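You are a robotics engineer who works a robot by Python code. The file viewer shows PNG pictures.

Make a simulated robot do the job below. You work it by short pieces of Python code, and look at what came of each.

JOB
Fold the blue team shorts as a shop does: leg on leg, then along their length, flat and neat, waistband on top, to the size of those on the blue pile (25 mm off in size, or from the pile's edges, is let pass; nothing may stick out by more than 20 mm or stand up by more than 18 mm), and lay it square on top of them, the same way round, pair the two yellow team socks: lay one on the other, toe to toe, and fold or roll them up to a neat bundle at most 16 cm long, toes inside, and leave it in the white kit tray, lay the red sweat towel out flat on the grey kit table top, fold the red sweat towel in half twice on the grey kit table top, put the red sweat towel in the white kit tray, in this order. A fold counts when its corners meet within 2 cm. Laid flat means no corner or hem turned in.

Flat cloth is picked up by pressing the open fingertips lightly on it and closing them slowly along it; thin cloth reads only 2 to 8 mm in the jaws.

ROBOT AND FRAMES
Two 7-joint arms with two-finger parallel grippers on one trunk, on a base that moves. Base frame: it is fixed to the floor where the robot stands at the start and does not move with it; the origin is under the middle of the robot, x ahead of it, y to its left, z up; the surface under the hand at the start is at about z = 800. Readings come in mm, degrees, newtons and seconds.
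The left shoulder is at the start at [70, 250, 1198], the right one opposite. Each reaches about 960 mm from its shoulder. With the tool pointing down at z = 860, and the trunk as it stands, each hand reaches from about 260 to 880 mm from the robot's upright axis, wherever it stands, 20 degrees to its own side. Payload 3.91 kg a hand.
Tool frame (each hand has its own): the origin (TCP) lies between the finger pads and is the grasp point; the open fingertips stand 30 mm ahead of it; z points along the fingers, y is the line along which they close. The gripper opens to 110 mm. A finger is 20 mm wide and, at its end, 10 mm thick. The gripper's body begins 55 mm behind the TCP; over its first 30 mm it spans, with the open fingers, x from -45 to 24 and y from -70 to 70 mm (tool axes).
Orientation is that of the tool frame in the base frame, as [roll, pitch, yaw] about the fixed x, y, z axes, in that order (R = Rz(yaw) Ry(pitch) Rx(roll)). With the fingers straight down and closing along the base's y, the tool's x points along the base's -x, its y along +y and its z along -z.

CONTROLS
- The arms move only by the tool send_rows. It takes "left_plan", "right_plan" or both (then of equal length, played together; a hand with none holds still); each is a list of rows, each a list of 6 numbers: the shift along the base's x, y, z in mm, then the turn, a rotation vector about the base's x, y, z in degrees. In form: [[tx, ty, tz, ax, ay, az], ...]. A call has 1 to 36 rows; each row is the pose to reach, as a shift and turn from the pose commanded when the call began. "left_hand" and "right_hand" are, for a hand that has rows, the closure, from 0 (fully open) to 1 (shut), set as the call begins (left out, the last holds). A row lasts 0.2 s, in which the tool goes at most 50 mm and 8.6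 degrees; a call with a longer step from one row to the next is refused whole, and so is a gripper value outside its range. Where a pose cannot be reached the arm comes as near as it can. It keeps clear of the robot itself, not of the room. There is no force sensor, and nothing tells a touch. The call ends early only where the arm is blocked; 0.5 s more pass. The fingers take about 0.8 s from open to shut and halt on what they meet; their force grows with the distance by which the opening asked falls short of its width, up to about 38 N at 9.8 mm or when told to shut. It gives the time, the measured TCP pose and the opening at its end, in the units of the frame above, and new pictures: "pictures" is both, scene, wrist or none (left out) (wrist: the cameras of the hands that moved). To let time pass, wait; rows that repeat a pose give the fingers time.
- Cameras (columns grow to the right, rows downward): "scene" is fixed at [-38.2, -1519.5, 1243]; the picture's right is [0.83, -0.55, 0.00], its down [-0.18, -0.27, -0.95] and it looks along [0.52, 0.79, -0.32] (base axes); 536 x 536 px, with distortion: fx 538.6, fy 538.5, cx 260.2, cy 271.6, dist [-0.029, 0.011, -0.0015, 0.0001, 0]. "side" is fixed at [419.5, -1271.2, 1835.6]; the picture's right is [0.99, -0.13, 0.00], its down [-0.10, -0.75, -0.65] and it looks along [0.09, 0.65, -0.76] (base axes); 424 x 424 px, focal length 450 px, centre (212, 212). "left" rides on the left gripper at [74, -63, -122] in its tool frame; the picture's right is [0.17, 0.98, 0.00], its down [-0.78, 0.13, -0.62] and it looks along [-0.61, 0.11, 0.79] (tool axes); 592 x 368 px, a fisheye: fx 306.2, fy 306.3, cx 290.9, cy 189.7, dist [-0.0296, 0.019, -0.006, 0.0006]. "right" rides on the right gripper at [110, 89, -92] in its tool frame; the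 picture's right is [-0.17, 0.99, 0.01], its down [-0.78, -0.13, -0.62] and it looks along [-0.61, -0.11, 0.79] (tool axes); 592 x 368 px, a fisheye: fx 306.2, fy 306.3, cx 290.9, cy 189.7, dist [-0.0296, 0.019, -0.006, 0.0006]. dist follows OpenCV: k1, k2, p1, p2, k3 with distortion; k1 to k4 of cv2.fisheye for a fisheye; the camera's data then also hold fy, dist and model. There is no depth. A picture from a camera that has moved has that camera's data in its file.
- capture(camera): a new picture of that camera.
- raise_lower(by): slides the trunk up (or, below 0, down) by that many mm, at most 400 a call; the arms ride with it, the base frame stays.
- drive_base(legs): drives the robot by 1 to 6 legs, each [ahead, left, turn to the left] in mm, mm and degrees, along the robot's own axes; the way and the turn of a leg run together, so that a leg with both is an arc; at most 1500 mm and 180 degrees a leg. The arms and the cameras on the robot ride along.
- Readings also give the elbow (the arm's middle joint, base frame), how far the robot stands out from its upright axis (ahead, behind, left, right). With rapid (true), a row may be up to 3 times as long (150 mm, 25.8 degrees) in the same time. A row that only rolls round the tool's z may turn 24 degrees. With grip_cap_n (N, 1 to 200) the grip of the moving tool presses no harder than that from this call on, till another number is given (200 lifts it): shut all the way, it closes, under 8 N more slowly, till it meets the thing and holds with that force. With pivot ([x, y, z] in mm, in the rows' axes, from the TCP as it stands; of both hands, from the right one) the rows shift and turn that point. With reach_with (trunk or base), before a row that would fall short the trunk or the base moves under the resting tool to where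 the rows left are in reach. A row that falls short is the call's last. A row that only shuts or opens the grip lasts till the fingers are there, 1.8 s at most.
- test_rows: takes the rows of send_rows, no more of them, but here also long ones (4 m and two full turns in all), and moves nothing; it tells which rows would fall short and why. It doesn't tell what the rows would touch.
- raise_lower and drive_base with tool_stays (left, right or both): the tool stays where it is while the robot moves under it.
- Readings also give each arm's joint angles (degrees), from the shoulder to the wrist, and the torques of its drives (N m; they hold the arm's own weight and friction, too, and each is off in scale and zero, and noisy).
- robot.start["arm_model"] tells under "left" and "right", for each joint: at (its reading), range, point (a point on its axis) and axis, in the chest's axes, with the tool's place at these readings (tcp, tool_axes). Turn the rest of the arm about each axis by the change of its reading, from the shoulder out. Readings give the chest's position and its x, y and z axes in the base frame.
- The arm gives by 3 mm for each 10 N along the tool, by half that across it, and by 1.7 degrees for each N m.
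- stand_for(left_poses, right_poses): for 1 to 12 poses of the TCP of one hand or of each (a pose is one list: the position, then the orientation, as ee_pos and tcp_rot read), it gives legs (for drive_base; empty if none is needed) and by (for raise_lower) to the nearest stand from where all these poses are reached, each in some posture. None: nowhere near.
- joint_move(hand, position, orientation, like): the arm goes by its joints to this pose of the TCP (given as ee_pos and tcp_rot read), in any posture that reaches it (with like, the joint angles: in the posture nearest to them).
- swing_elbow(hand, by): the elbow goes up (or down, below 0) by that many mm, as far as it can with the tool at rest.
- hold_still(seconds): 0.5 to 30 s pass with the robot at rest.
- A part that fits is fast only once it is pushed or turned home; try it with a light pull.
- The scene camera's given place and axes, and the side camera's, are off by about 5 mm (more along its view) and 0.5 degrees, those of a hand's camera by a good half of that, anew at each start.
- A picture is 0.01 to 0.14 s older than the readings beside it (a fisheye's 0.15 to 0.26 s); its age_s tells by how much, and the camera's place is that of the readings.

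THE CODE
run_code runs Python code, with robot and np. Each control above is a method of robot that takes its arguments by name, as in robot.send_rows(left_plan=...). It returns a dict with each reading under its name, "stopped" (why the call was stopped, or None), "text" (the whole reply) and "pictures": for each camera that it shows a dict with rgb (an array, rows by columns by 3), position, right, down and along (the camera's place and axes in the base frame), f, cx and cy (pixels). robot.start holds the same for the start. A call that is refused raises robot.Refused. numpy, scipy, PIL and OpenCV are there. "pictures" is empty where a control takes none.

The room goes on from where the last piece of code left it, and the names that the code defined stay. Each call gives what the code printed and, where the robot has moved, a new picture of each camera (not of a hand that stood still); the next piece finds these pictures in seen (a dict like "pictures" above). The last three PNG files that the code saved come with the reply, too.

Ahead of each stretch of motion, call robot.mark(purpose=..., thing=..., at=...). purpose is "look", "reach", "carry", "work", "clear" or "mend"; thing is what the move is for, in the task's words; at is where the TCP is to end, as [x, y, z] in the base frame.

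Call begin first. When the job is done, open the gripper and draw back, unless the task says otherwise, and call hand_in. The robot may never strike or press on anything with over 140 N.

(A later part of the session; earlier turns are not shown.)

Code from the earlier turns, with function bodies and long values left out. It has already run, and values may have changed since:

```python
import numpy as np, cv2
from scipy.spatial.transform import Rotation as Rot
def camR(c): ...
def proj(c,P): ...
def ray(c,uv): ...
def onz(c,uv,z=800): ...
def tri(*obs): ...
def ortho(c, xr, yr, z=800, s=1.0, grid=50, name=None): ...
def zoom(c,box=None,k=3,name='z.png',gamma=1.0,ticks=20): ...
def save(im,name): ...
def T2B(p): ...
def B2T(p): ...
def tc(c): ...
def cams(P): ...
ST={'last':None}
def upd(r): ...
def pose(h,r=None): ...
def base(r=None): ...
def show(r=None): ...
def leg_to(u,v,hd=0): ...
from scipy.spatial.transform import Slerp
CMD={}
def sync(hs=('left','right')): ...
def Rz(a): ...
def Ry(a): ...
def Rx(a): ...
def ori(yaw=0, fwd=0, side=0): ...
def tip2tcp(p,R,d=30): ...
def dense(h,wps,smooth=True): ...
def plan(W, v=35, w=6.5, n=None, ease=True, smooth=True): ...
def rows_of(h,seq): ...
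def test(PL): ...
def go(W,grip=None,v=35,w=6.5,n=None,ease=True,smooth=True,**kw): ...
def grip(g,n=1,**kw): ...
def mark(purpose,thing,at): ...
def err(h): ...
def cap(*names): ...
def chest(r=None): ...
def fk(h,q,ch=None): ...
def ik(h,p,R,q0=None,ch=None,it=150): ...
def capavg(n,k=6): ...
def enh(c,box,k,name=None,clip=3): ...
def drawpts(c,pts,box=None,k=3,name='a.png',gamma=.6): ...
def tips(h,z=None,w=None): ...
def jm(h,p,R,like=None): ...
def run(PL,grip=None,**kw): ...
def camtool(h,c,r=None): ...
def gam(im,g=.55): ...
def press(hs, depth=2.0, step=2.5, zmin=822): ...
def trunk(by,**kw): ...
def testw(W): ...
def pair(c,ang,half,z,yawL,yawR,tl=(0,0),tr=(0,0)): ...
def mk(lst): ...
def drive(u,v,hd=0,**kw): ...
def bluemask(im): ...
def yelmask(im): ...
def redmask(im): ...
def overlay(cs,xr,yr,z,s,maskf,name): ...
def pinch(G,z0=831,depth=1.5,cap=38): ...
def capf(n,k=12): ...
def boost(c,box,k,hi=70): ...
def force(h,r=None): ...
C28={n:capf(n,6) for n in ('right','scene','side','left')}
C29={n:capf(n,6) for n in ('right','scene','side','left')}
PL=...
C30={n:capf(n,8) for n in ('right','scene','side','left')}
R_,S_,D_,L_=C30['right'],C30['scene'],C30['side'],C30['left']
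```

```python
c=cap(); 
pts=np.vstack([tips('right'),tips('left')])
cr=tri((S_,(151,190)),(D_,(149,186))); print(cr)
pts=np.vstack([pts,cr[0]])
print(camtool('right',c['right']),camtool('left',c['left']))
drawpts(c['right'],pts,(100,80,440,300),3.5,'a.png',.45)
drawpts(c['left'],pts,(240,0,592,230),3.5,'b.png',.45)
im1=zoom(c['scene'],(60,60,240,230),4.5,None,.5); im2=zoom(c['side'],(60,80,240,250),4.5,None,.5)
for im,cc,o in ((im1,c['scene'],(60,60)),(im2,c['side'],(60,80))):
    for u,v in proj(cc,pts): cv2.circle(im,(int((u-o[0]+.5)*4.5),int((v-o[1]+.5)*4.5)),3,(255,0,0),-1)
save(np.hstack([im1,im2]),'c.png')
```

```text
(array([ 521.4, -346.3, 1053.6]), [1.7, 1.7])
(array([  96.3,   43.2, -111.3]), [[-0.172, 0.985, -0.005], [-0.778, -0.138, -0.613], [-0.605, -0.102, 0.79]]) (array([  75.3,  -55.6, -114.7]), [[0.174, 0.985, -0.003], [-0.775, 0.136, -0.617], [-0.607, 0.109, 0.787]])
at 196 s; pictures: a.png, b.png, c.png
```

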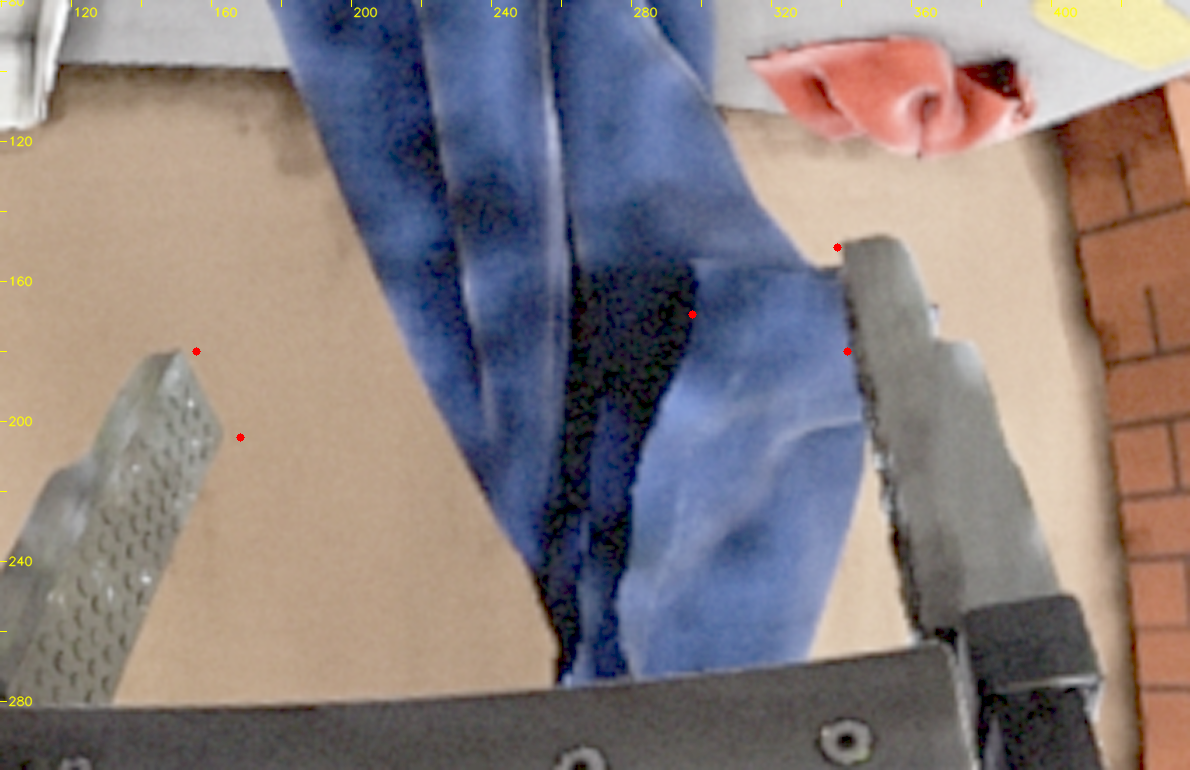

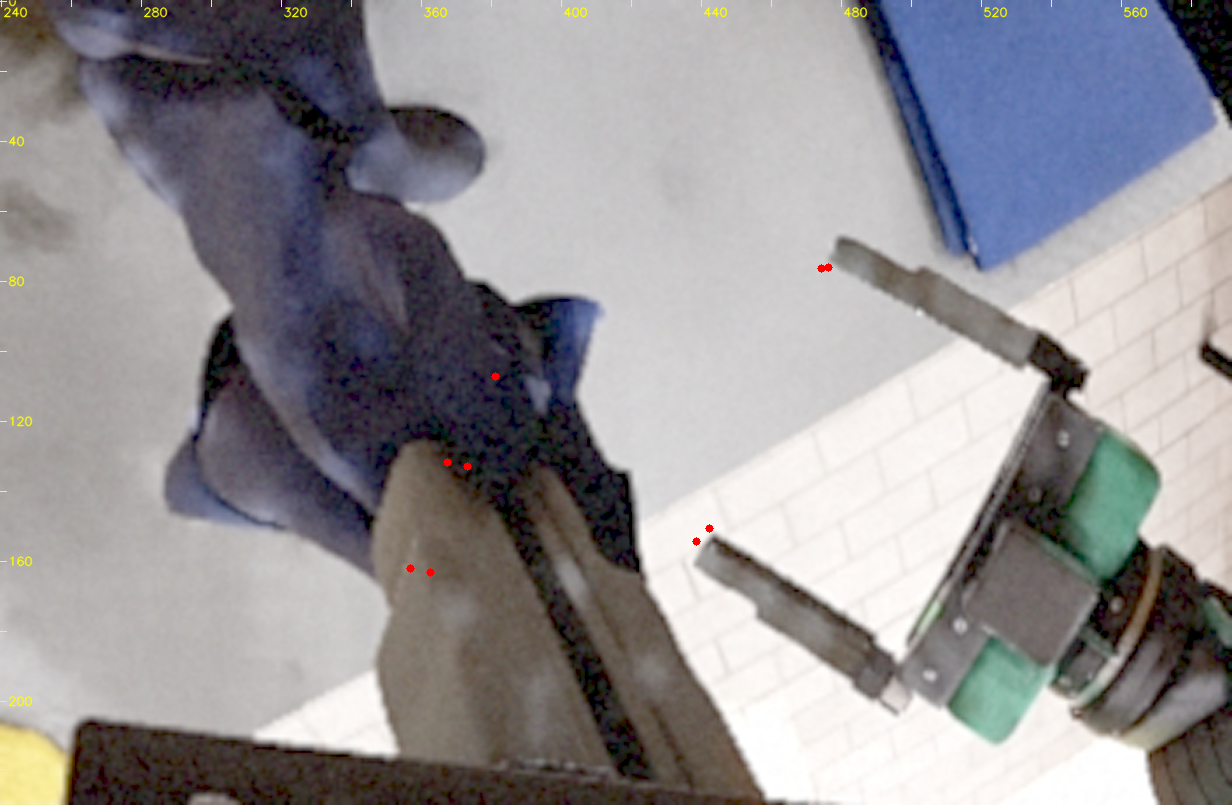

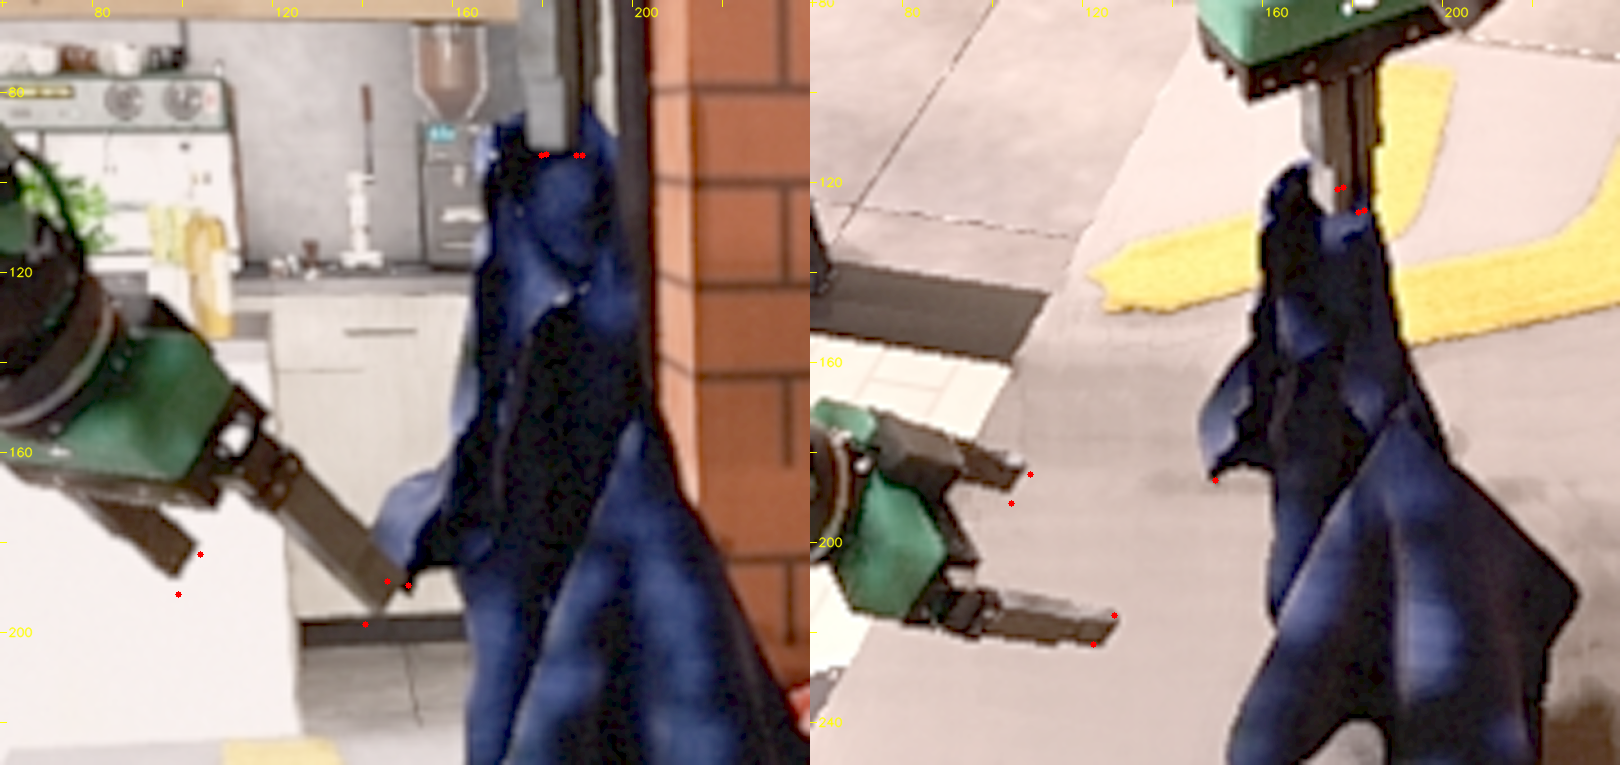

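```python
def frame(z,y):
    z=np.array(z,float); z/=np.linalg.norm(z); y=np.array(y,float); y-=z*(y@z); y/=np.linalg.norm(y); return np.stack([np.cross(y,z),y,z],1)
for zz in [(1,.3,0),(1,.5,0),(1,.4,-.25)]:
  for s in (1,-1):
    R=frame(zz,(0,0,s)); tip=np.array([545,-325,1055.]); p=tip2tcp(tip,R); pre=p-70*R[:,2]
    a=ik('right',p,R); b=ik('right',pre,R); print(zz,s,a[0],round(a[1]),b[0],round(b[1]),'camside',R[:,0],'rot',np.degrees(Rot.from_matrix(R@CMD['right'][1].T).magnitude()).round())
```

```text
(1, 0.3, 0) 1 [-20.3  10.9 -18.7 128.6 -15.5 -16.7 108.1] 0 [-32.7  12.8 -16.1 134.9 -18.9 -10.8 110.3] 0 camside [-0.3  1.   0. ] rot 108.0
(1, 0.3, 0) -1 [ 30.1  49.5 -83.  128.6 -57.7 -63.    7.3] 0 [ 20.   54.5 -82.4 134.9 -66.9 -64.9   7.5] 0 camside [ 0.3 -1.   0. ] rot 91.0
(1, 0.5, 0) 1 [-16.3  22.9 -20.5 127.9  -0.6 -13.9 105.2] 0 [-29.   26.9 -15.4 134.   -3.3  -7.9 108. ] 0 camside [-0.4  0.9  0. ] rot 104.0
(1, 0.5, 0) -1 [ 33.4  54.9 -84.6 127.9 -60.9 -51.1  15. ] 0 [ 24.8  62.2 -84.5 134.  -70.6 -53.1  18.4] 0 camside [ 0.4 -0.9  0. ] rot 93.0
(1, 0.4, -0.25) 1 [-12.9  21.1 -22.4 134.1  -3.2 -37.6 107.2] 0 [-24.1  26.2 -19.2 143.1  -5.8 -35.3 110.3] 0 camside [-0.4  0.9  0. ] rot 104.0
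(1, 0.4, -0.25) -1 [ 38.5  53.7 -85.1 134.1 -35.2 -58.9  -1.8] 0 [ 30.7  60.7 -84.5 143.1 -42.1 -61.   -1.8] 0 camside [ 0.4 -0.9  0. ] rot 86.0
at 196 s; pictures: none, as the robot has not moved
```

```python
Rg=frame((1,.35,.1),(0,0,-1))
mark('mend','blue team shorts',(520,-337,1056))
pre=tip2tcp((492,-342,1054),Rg)
PL=plan({'right':[(pre,Rg)]},v=30,w=8); test(PL); run(PL,{'right':56}); show()
c={n:capf(n,4) for n in ('right','scene','side')}
save(np.hstack([boost(c['scene'],(100,110,200,220),8,110),boost(c['side'],(100,115,200,225),8,110)]),'b.png')
save(np.ascontiguousarray(np.rot90(boost(c['right'],(150,60,420,290),4,130))),'a.png')
```

```text
14 rows: right hand would fall short: row 2, 3, 4, 5, 6, 7, 8, 9, 10, 11, 12, 13, 14 (row 2: joint 4 at its end (1 is at the shoulder); short by 8.0 mm and 7.0 degrees; another posture of the arm reaches the last pose; with reach_with the robot looks for a place from which the rows are in reach)
STOPPED None ['right hand out of reach, approached as far as the arm can: row 2 (row 2: joint 4 at its end (1 is at the shoulder); short by 8.0 mm and 7.0 degrees)']
Traceback (most recent call last):
  File "code74", line 5, in <module>
    PL=plan({'right':[(pre,Rg)]},v=30,w=8); test(PL); run(PL,{'right':56}); show()
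                                                      ~~~^^^^^^^^^^^^^^^^^
  File "code15", line 17, in run
    print('STOPPED',r['stopped'],odd); sync(tuple(PL)); raise RuntimeError('move fell short')
                                                        ^^^^^^^^^^^^^^^^^^^^^^^^^^^^^^^^^^^^^
RuntimeError: move fell short
at 197 s; pictures: scene, right, side
```

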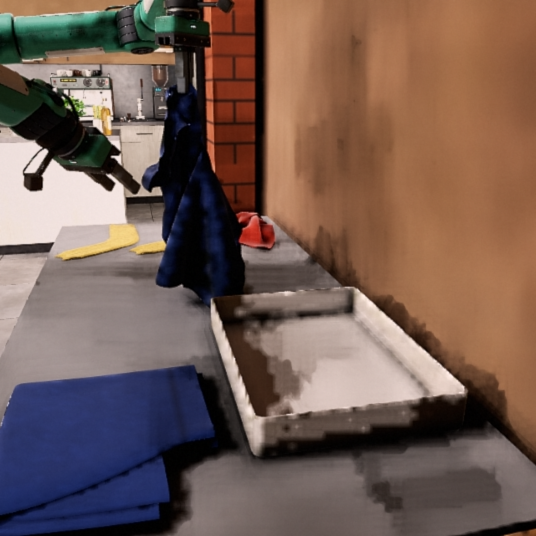

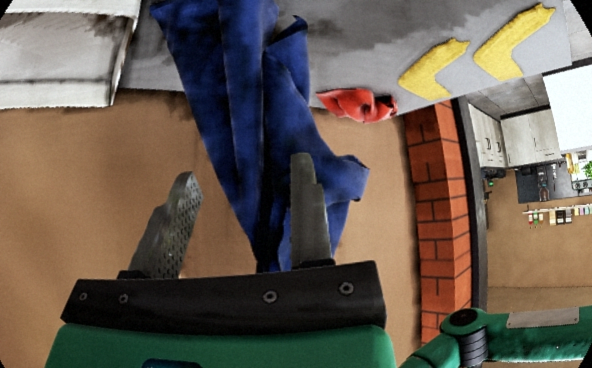

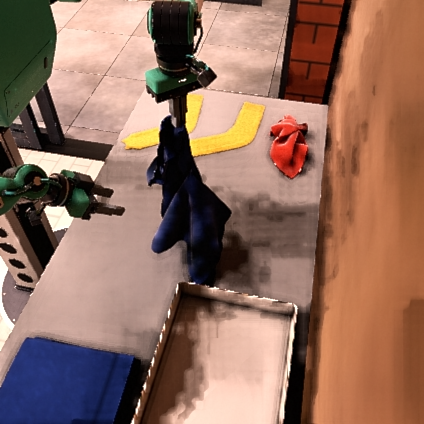

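```python
def ok(PL,quiet=True):
    n=len(next(iter(PL.values()))); idx=np.unique(np.linspace(0,n-1,min(n,36)).round().astype(int))
    r=robot.test_rows(**{h+'_plan':rows_of(h,[PL[h][i] for i in idx]) for h in PL}); g='every row is in reach' in r['text']
    if not g: print(n,'rows:',r['text'][:700])
    return g
def tgo(W,grip=None,v=35,w=7,n=None,ease=True,smooth=True,**kw):
    PL=plan(W,v,w,n,ease,smooth)
    if not ok(PL): raise RuntimeError('not in reach; nothing moved')
    return run(PL,grip,**kw)
mid=Slerp([0,1],Rot.from_matrix([CMD['right'][1],Rg]))(.35).as_matrix()
tgo({'right':[((452,-425,1030),mid),(pre,Rg)]},v=30,w=8); show()
c={n:capf(n,4) for n in ('right','scene','side')}
save(np.hstack([boost(c['scene'],(100,110,200,220),8,110),boost(c['side'],(100,115,200,225),8,110)]),'b.png')
save(np.ascontiguousarray(np.rot90(boost(c['right'],(150,60,420,290),4,130))),'a.png')
```

```text
t 201.2 stopped None base [  50.  -204.3   -0.2] chest z 1349.1
  left p [ 600.  -320.2 1265.1] z [-0.0, -0.0, -1.0] y [-0.71, -0.71, 0.0] w 3.5 q [95.0, 2.0, -80.0, 82.0, 93.0, -101.0, -144.0] elb [518.0, 37.0, 1385.0]
  right p [ 463.4 -351.1 1051.1] z [0.94, 0.33, 0.1] y [0.09, 0.04, -1.0] w 55.8 q [51.0, 51.0, -117.0, 131.0, -69.0, -81.0, 21.0] elb [318.0, -753.0, 1174.0]
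at 201 s; pictures: scene, right, side, b.png, a.png
```

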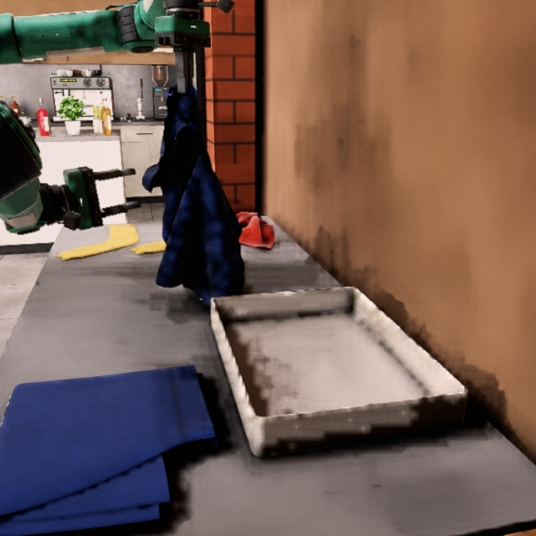

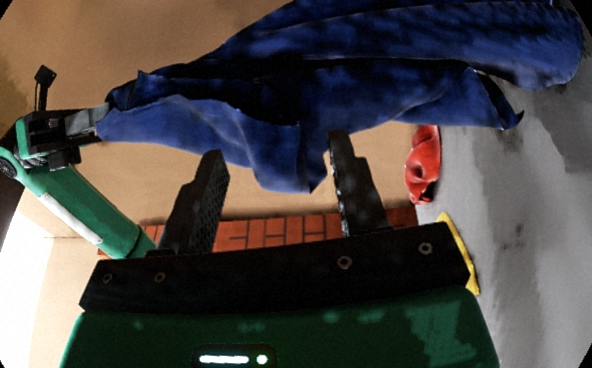

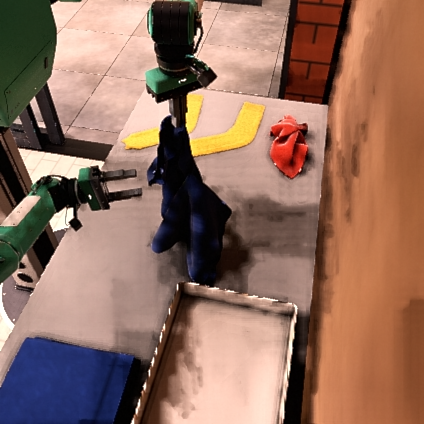

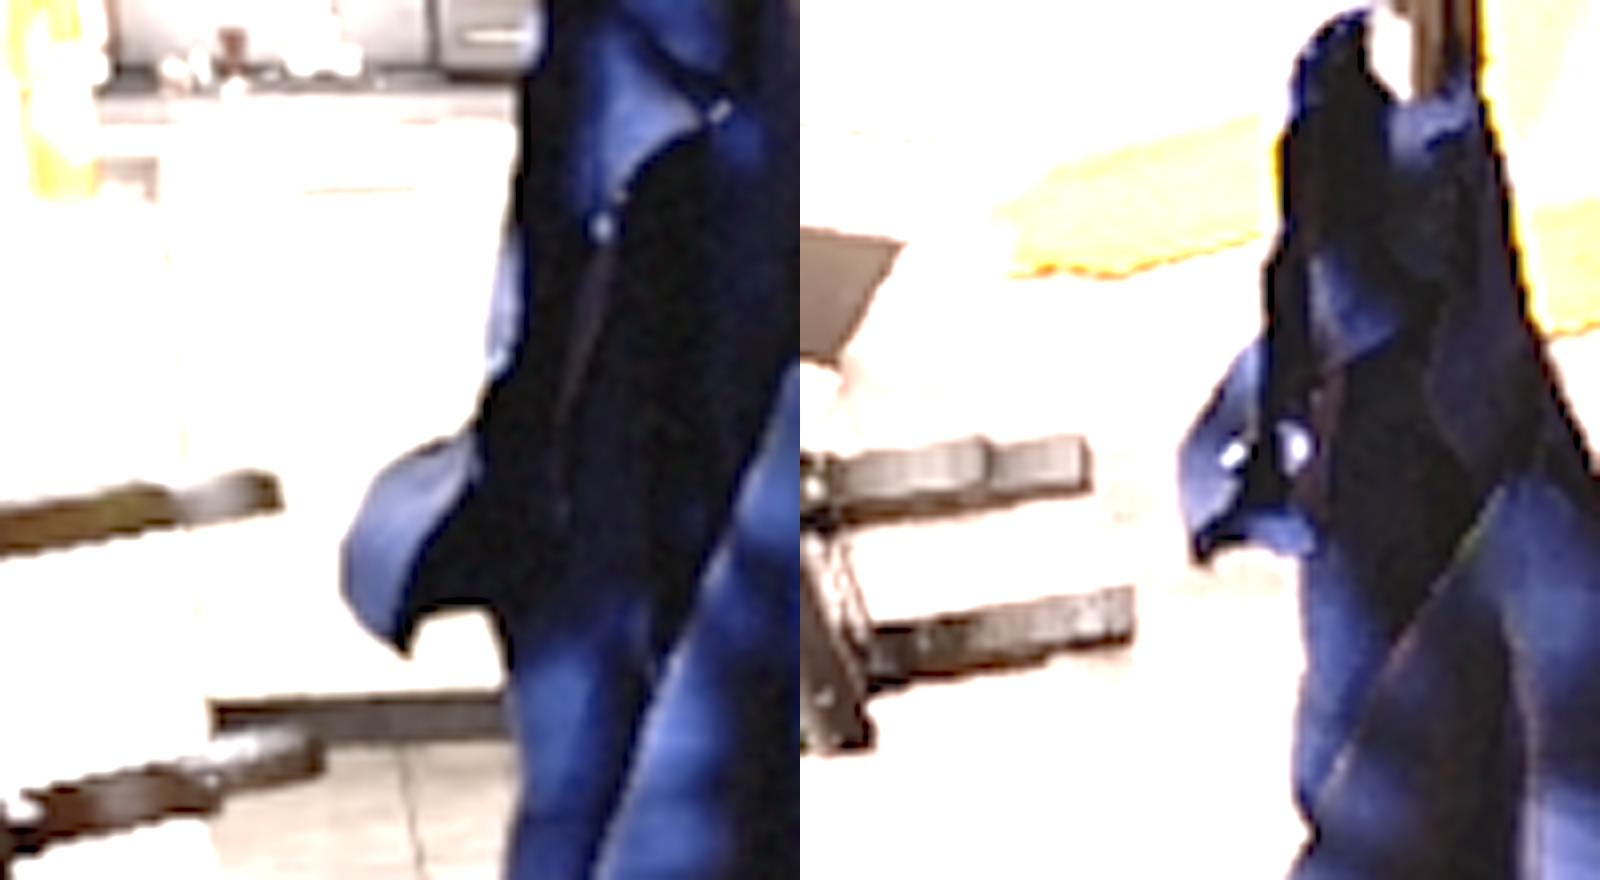

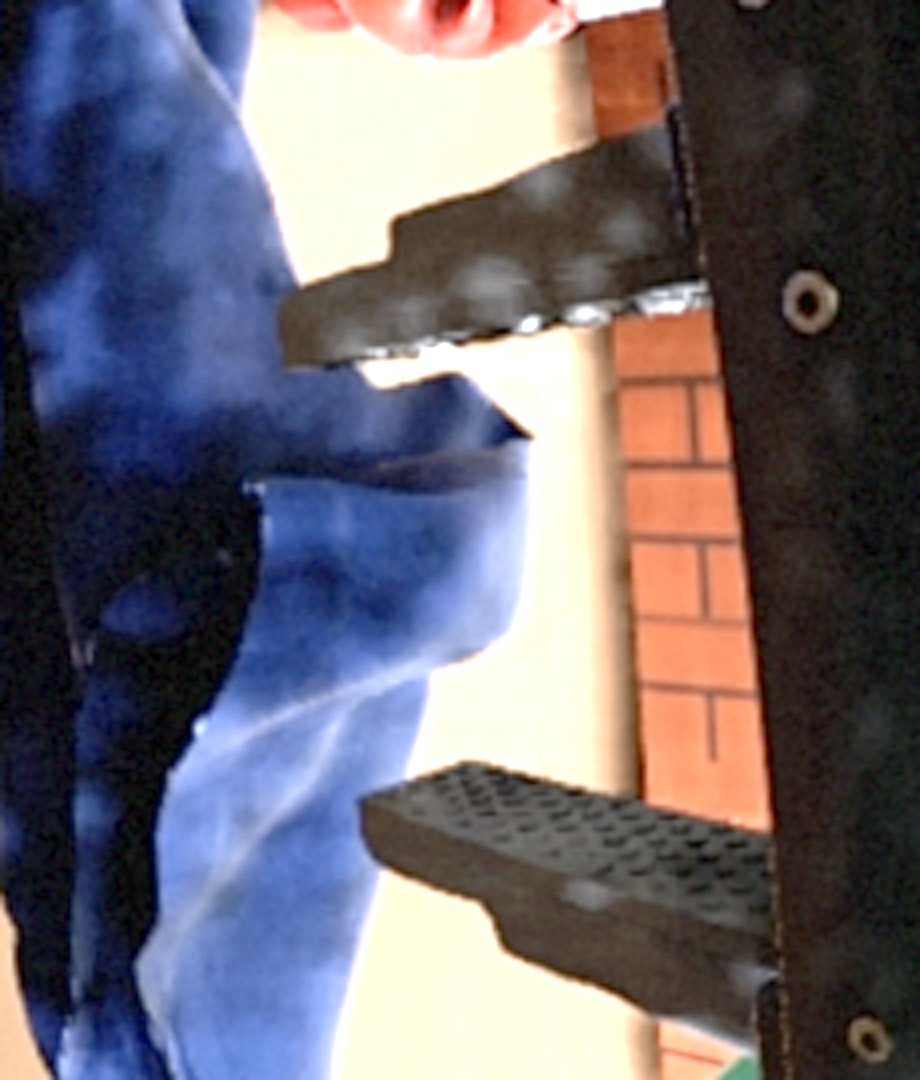

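```python
print(tri((c['right'],(299,125)),(c['side'],(150,186))),tri((c['right'],(299,125)),(R_,(298,156))))
mark('mend','blue team shorts',(518,-333,1053))
tgo({'right':[(tip2tcp((546,-322,1056),Rg),Rg)]},v=20)
r=grip({'right':0},n=6,grip_cap_n=20); print(r['right_gripper_width'])
c={n:capf(n,4) for n in ('right','scene','side')}
save(np.hstack([boost(c['scene'],(100,80,220,220),6,110),boost(c['side'],(100,100,220,240),6,110)]),'b.png')
save(np.ascontiguousarray(np.rot90(boost(c['right'],(60,20,420,290),3,130),-1)),'a.png')
```

```text
(array([ 518.6, -337. , 1043.9]), [0.6, 0.6]) (array([ 512.2, -347.7, 1042.6]), [2.6, 2.6])
3.5
at 206 s; pictures: scene, right, side, b.png, a.png
```

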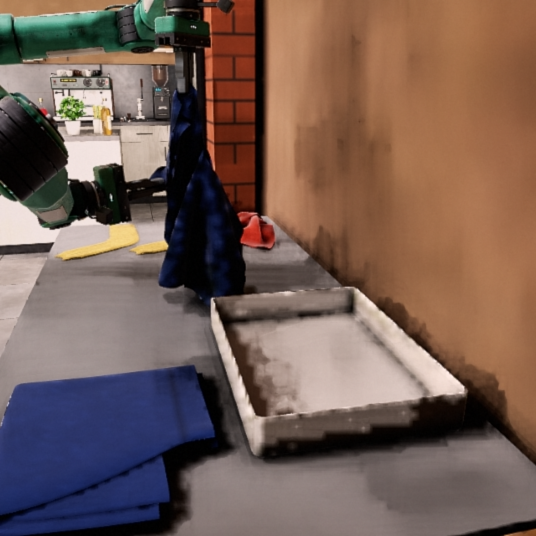

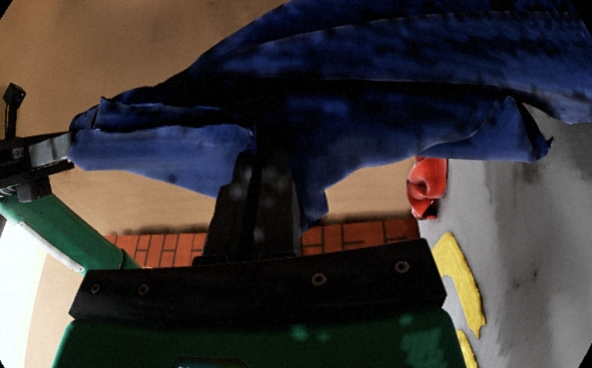

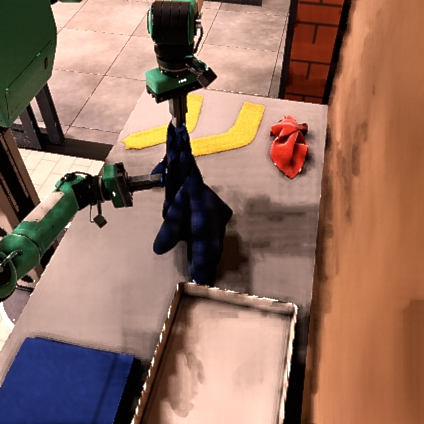

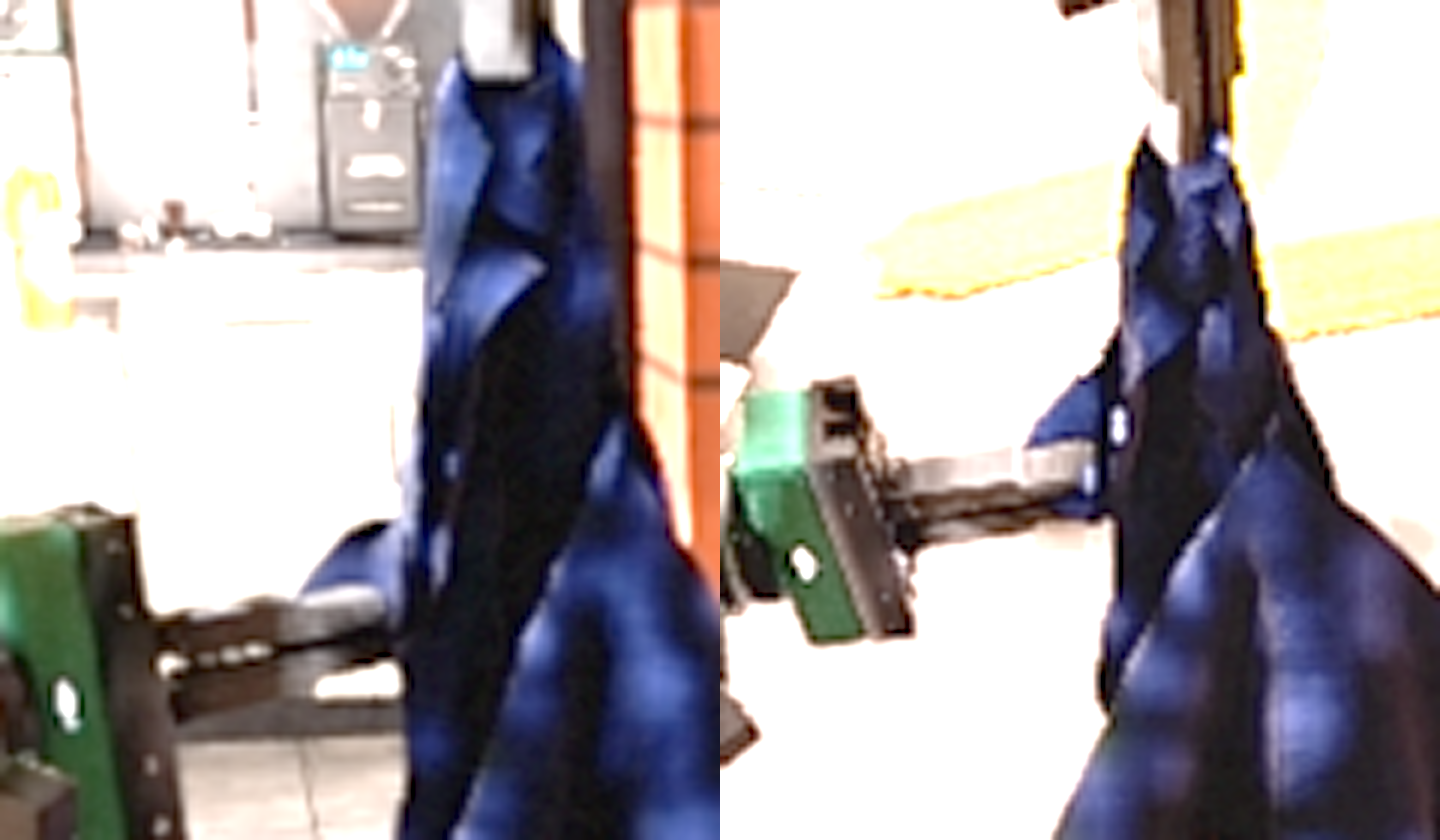

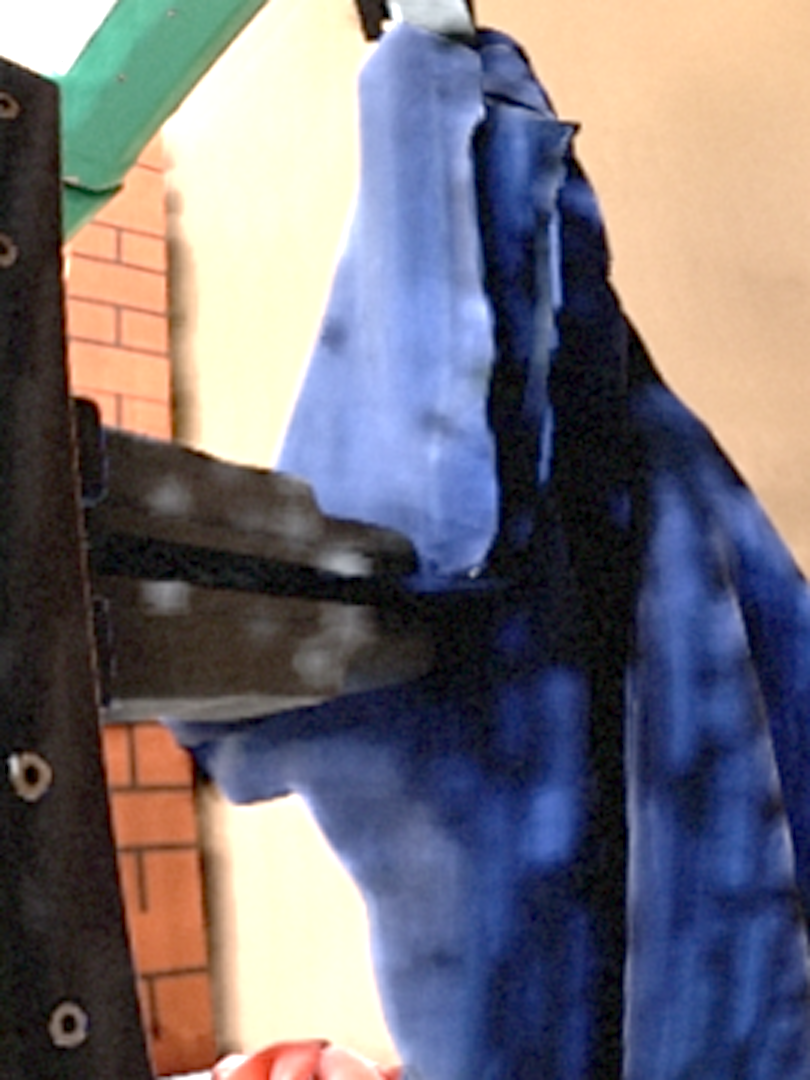

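```python
def tq(n=4):
    rs=[robot.capture(camera='side') for i in range(n)]
    if 'left_joint torques' not in rs[0]: rs=[ST['last']]
    return {h:np.mean([r[h+'_joint torques'] for r in rs],0) for h in ('left','right')}
def dF(h,t0,t1):
    P,Q,pts,axs=fk(h,ST['last'][h+'_joint angles']); tip=P+25*Q[:,2]; J=np.cross(axs,tip-pts)/1000
    w=np.array([.15,.15,.3,.3,1,1,1.]); return -np.linalg.lstsq(J*w[:,None],(t1[h]-t0[h])*w,rcond=.05)[0]
def tip(h): return CMD[h][0]+30*CMD[h][1][:,2]
RL=ori(-235)
tgo({'left':[(tip2tcp((650,-312,1205),RL),RL),(tip2tcp((688,-305,1165),RL),RL)],'right':[(tip2tcp((543,-323,1066),Rg),Rg),(tip2tcp((540,-324,1075),Rg),Rg)]},v=25)
t0=tq(); d=tip('left')-tip('right'); print(np.linalg.norm(d)); d/=np.linalg.norm(d)
for k in range(4):
    go({'left':[(CMD['left'][0]+d*11,None)]}); t1=tq(); F=dF('left',t0,t1); print(round(np.linalg.norm(tip('left')-tip('right'))),F,dF('right',t0,t1),ST['last']['left_gripper_width'],ST['last']['right_gripper_width'])
    if -F@d>4: break
c={n:capf(n,4) for n in ('right','scene','side','left')}
save(np.hstack([boost(c['scene'],(120,80,280,240),5,110),boost(c['side'],(110,100,270,260),5,110)]),'b.png')
save(np.ascontiguousarray(np.rot90(boost(c['right'],(60,0,420,250),3,130),-1)),'a.png')
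```

```text
174.25555945220236
185 [ 0.7 -0.2 -2.3] [0.2 0.1 0.5] 3.5 3.5
196 [-1.   0.2 -0.6] [1.2 0.6 0.7] 3.5 3.5
STOPPED None ['left hand out of reach, approached as far as the arm can: row 1 (row 1: joint 7 at its end (1 is at the shoulder); short by 8.0 mm and 0.0 degrees)']
Traceback (most recent call last):
  File "code77", line 14, in <module>
    go({'left':[(CMD['left'][0]+d*11,None)]}); t1=tq(); F=dF('left',t0,t1); print(round(np.linalg.norm(tip('left')-tip('right'))),F,dF('right',t0,t1),ST['last']['left_gripper_width'],ST['last']['right_gripper_width'])
    ~~^^^^^^^^^^^^^^^^^^^^^^^^^^^^^^^^^^^^^^^
  File "code15", line 17, in run
    print('STOPPED',r['stopped'],odd); sync(tuple(PL)); raise RuntimeError('move fell short')
                                                        ^^^^^^^^^^^^^^^^^^^^^^^^^^^^^^^^^^^^^
RuntimeError: move fell short
at 211 s; pictures: scene, right, left, side
```

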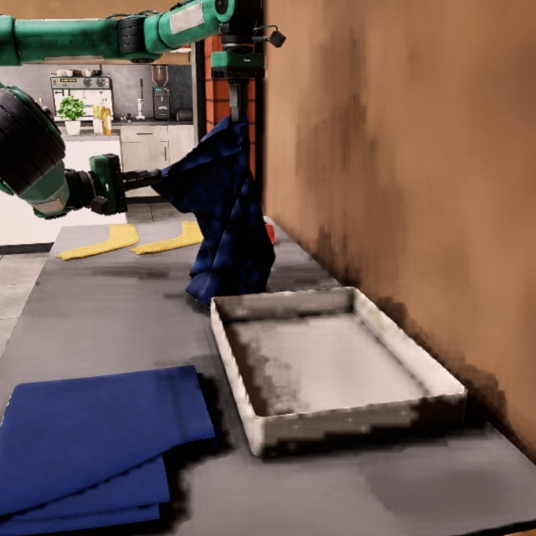

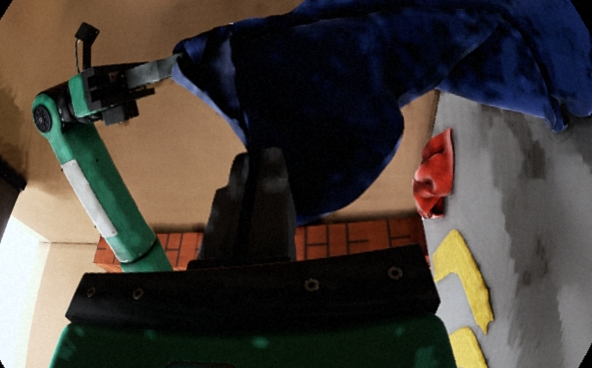

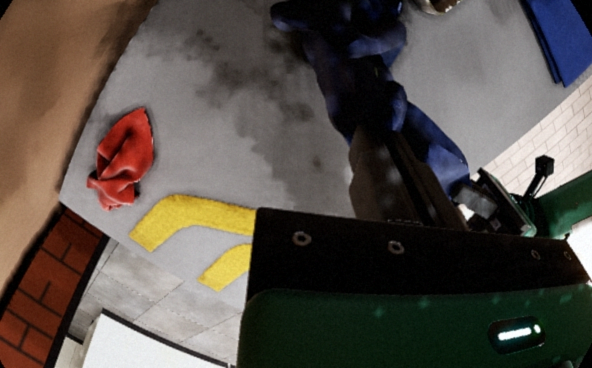

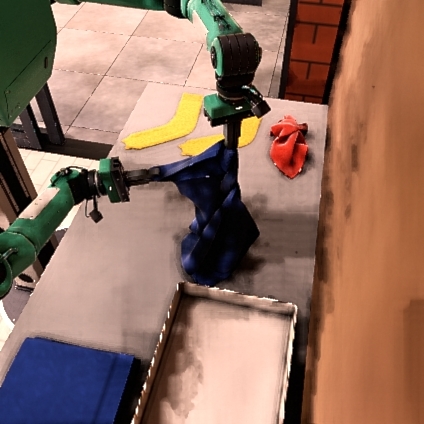

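```python
for k in range(4):
    tgo({'left':[(CMD['left'][0]+d*10,ori(-205))]}); t1=tq(); F=dF('right',t0,t1); print(round(np.linalg.norm(tip('left')-tip('right'))),F,ST['last']['left_joint torques'][4:],ST['last']['left_gripper_width'],ST['last']['right_gripper_width'])
    if F@d>4: break
c={n:capf(n,6) for n in ('right','scene','side','left')}
save(np.hstack([boost(c['scene'],(130,90,290,250),5,90),boost(c['side'],(130,100,290,260),5,90)]),'b.png')
save(np.ascontiguousarray(np.rot90(boost(c['right'],(140,0,420,250),4,70),-1)),'a.png')
save(boost(c['left'],(300,0,520,220),4,100),'c.png')
```

```text
209 [3.2 0.4 1.7] [-0.68, 0.34, 0.03] 3.5 3.5
219 [4.8 1.  3.7] [-1.37, 0.53, -0.06] 3.5 3.5
at 215 s; pictures: scene, left, side, b.png, a.png, c.png
```

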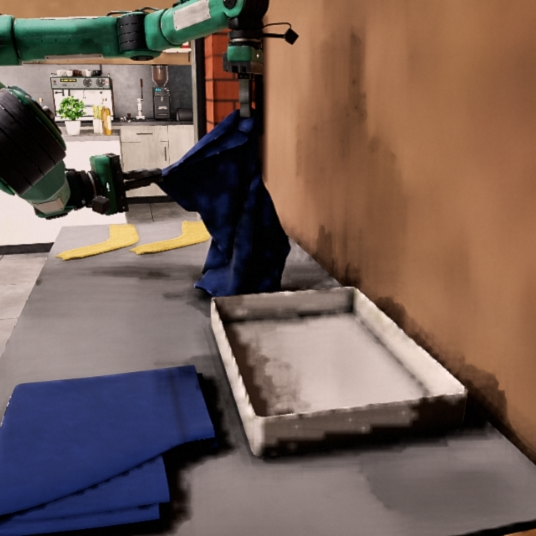

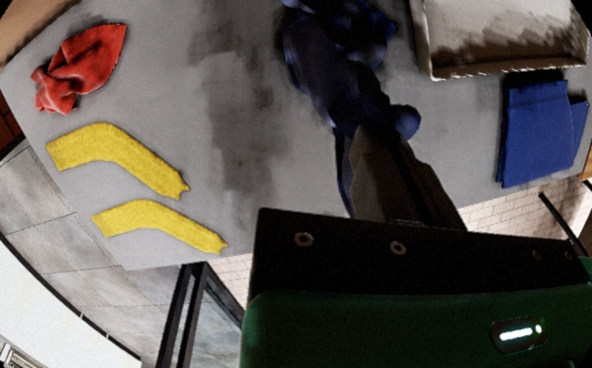

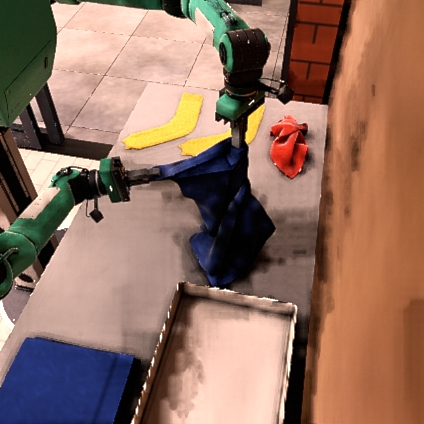

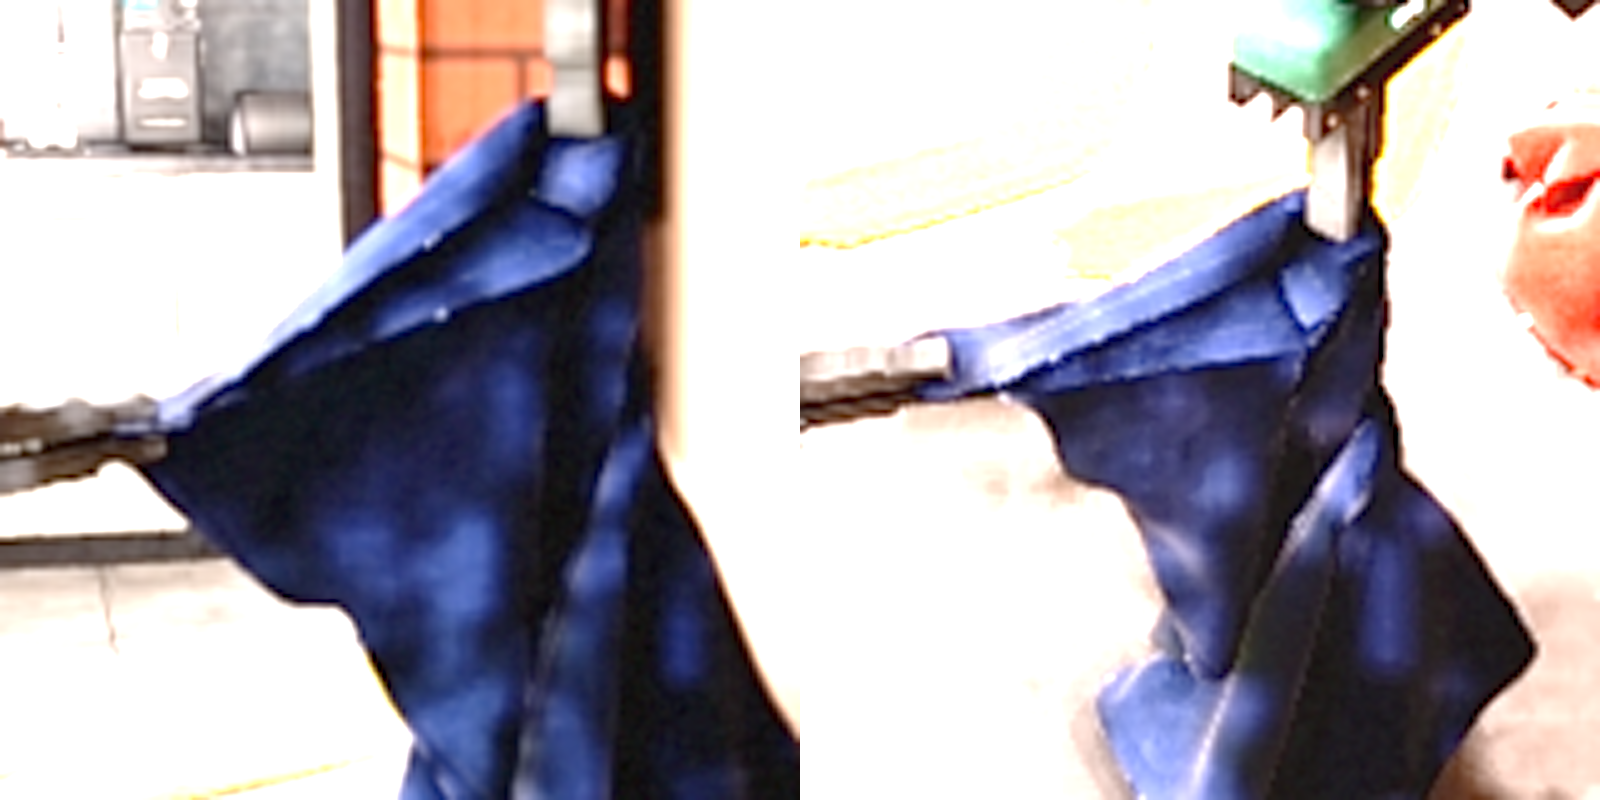

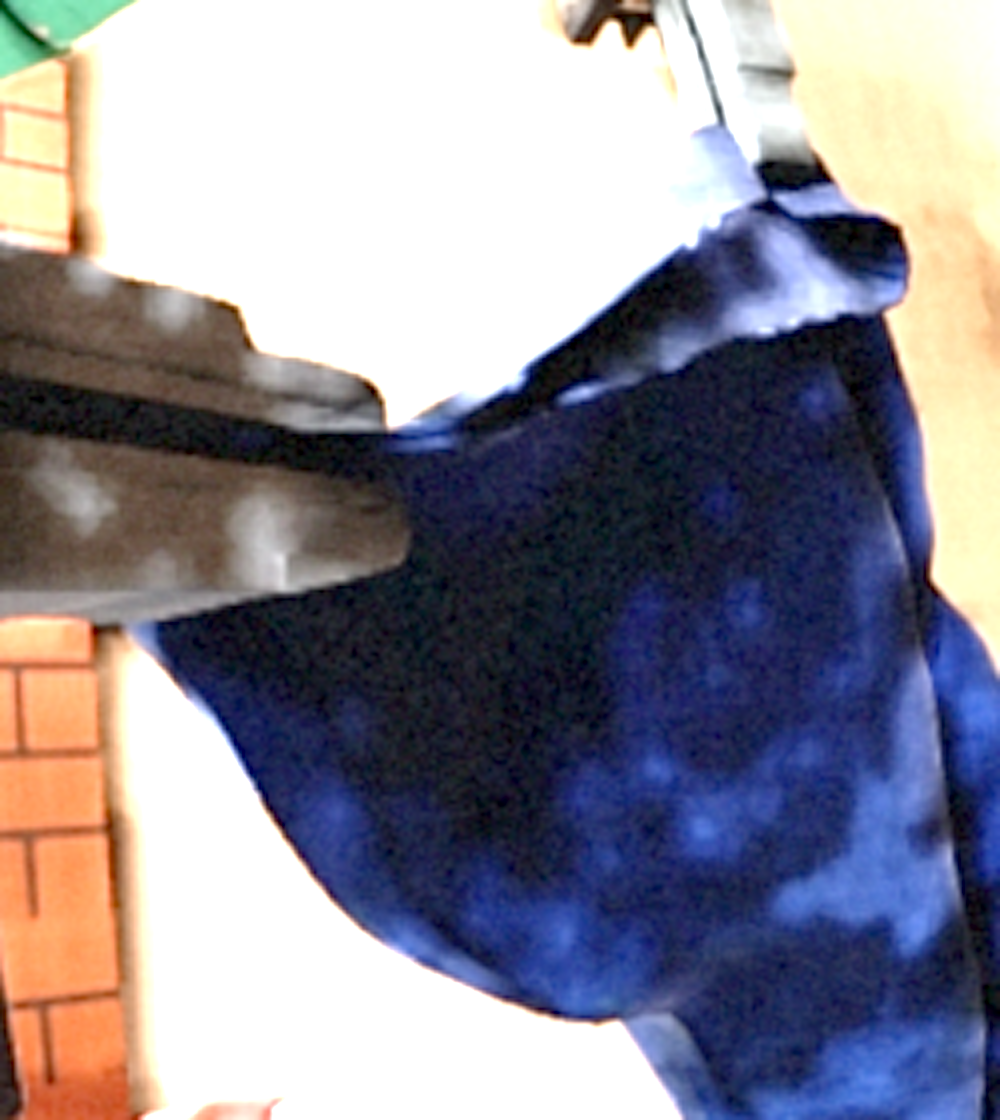

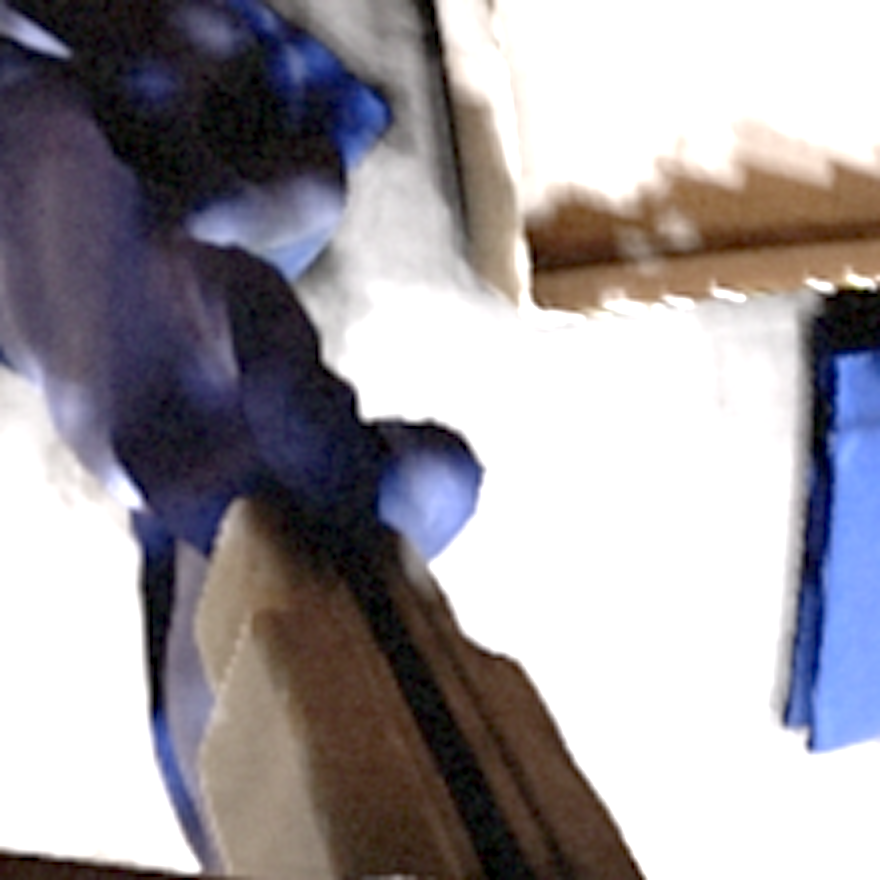

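```python
mark('clear','blue team shorts',(680,-100,1150))
go({'left':[(CMD['left'][0]+np.array([-40,0,-45.]),None)]},v=25)
grip({'left':60},n=2)
mark('work','blue team shorts',(520,-300,1360))
RR=ori(100)
mid=Slerp([0,1],Rot.from_matrix([Rg,RR]))(.55).as_matrix()
W={'left':[((720,-240,1215),ori(-180)),((700,-60,1150),ori(-130)),((640,10,1060),ori(-90))],'right':[(tip2tcp((545,-325,1100),Rg),Rg),(tip2tcp((560,-320,1200),mid),mid),(tip2tcp((520,-300,1325),RR),RR)]}
tgo(W,v=35,w=8); show()
C31={n:capf(n,4) for n in ('right','scene','side','left')}
save(np.hstack([zoom(C31['scene'],(50,10,250,340),3,None,.42),zoom(C31['side'],(60,0,260,330),3,None,.42)]),'b.png')
```

```text
t 221.6 stopped None base [  50.  -204.3   -0.2] chest z 1348.4
  left p [ 639.5   10.1 1060.6] z [0.0, 0.0, -1.0] y [1.0, -0.0, -0.0] w 60.1 q [76.0, 44.0, -86.0, 100.0, 79.0, -87.0, -34.0] elb [415.0, 307.0, 1278.0]
  right p [ 520.  -299.5 1354.6] z [0.01, 0.0, -1.0] y [-0.98, -0.17, -0.01] w 3.5 q [108.0, 33.0, -80.0, 111.0, 111.0, -102.0, -18.0] elb [445.0, -654.0, 1461.0]
at 222 s; pictures: scene, right, left, side, b.png
```

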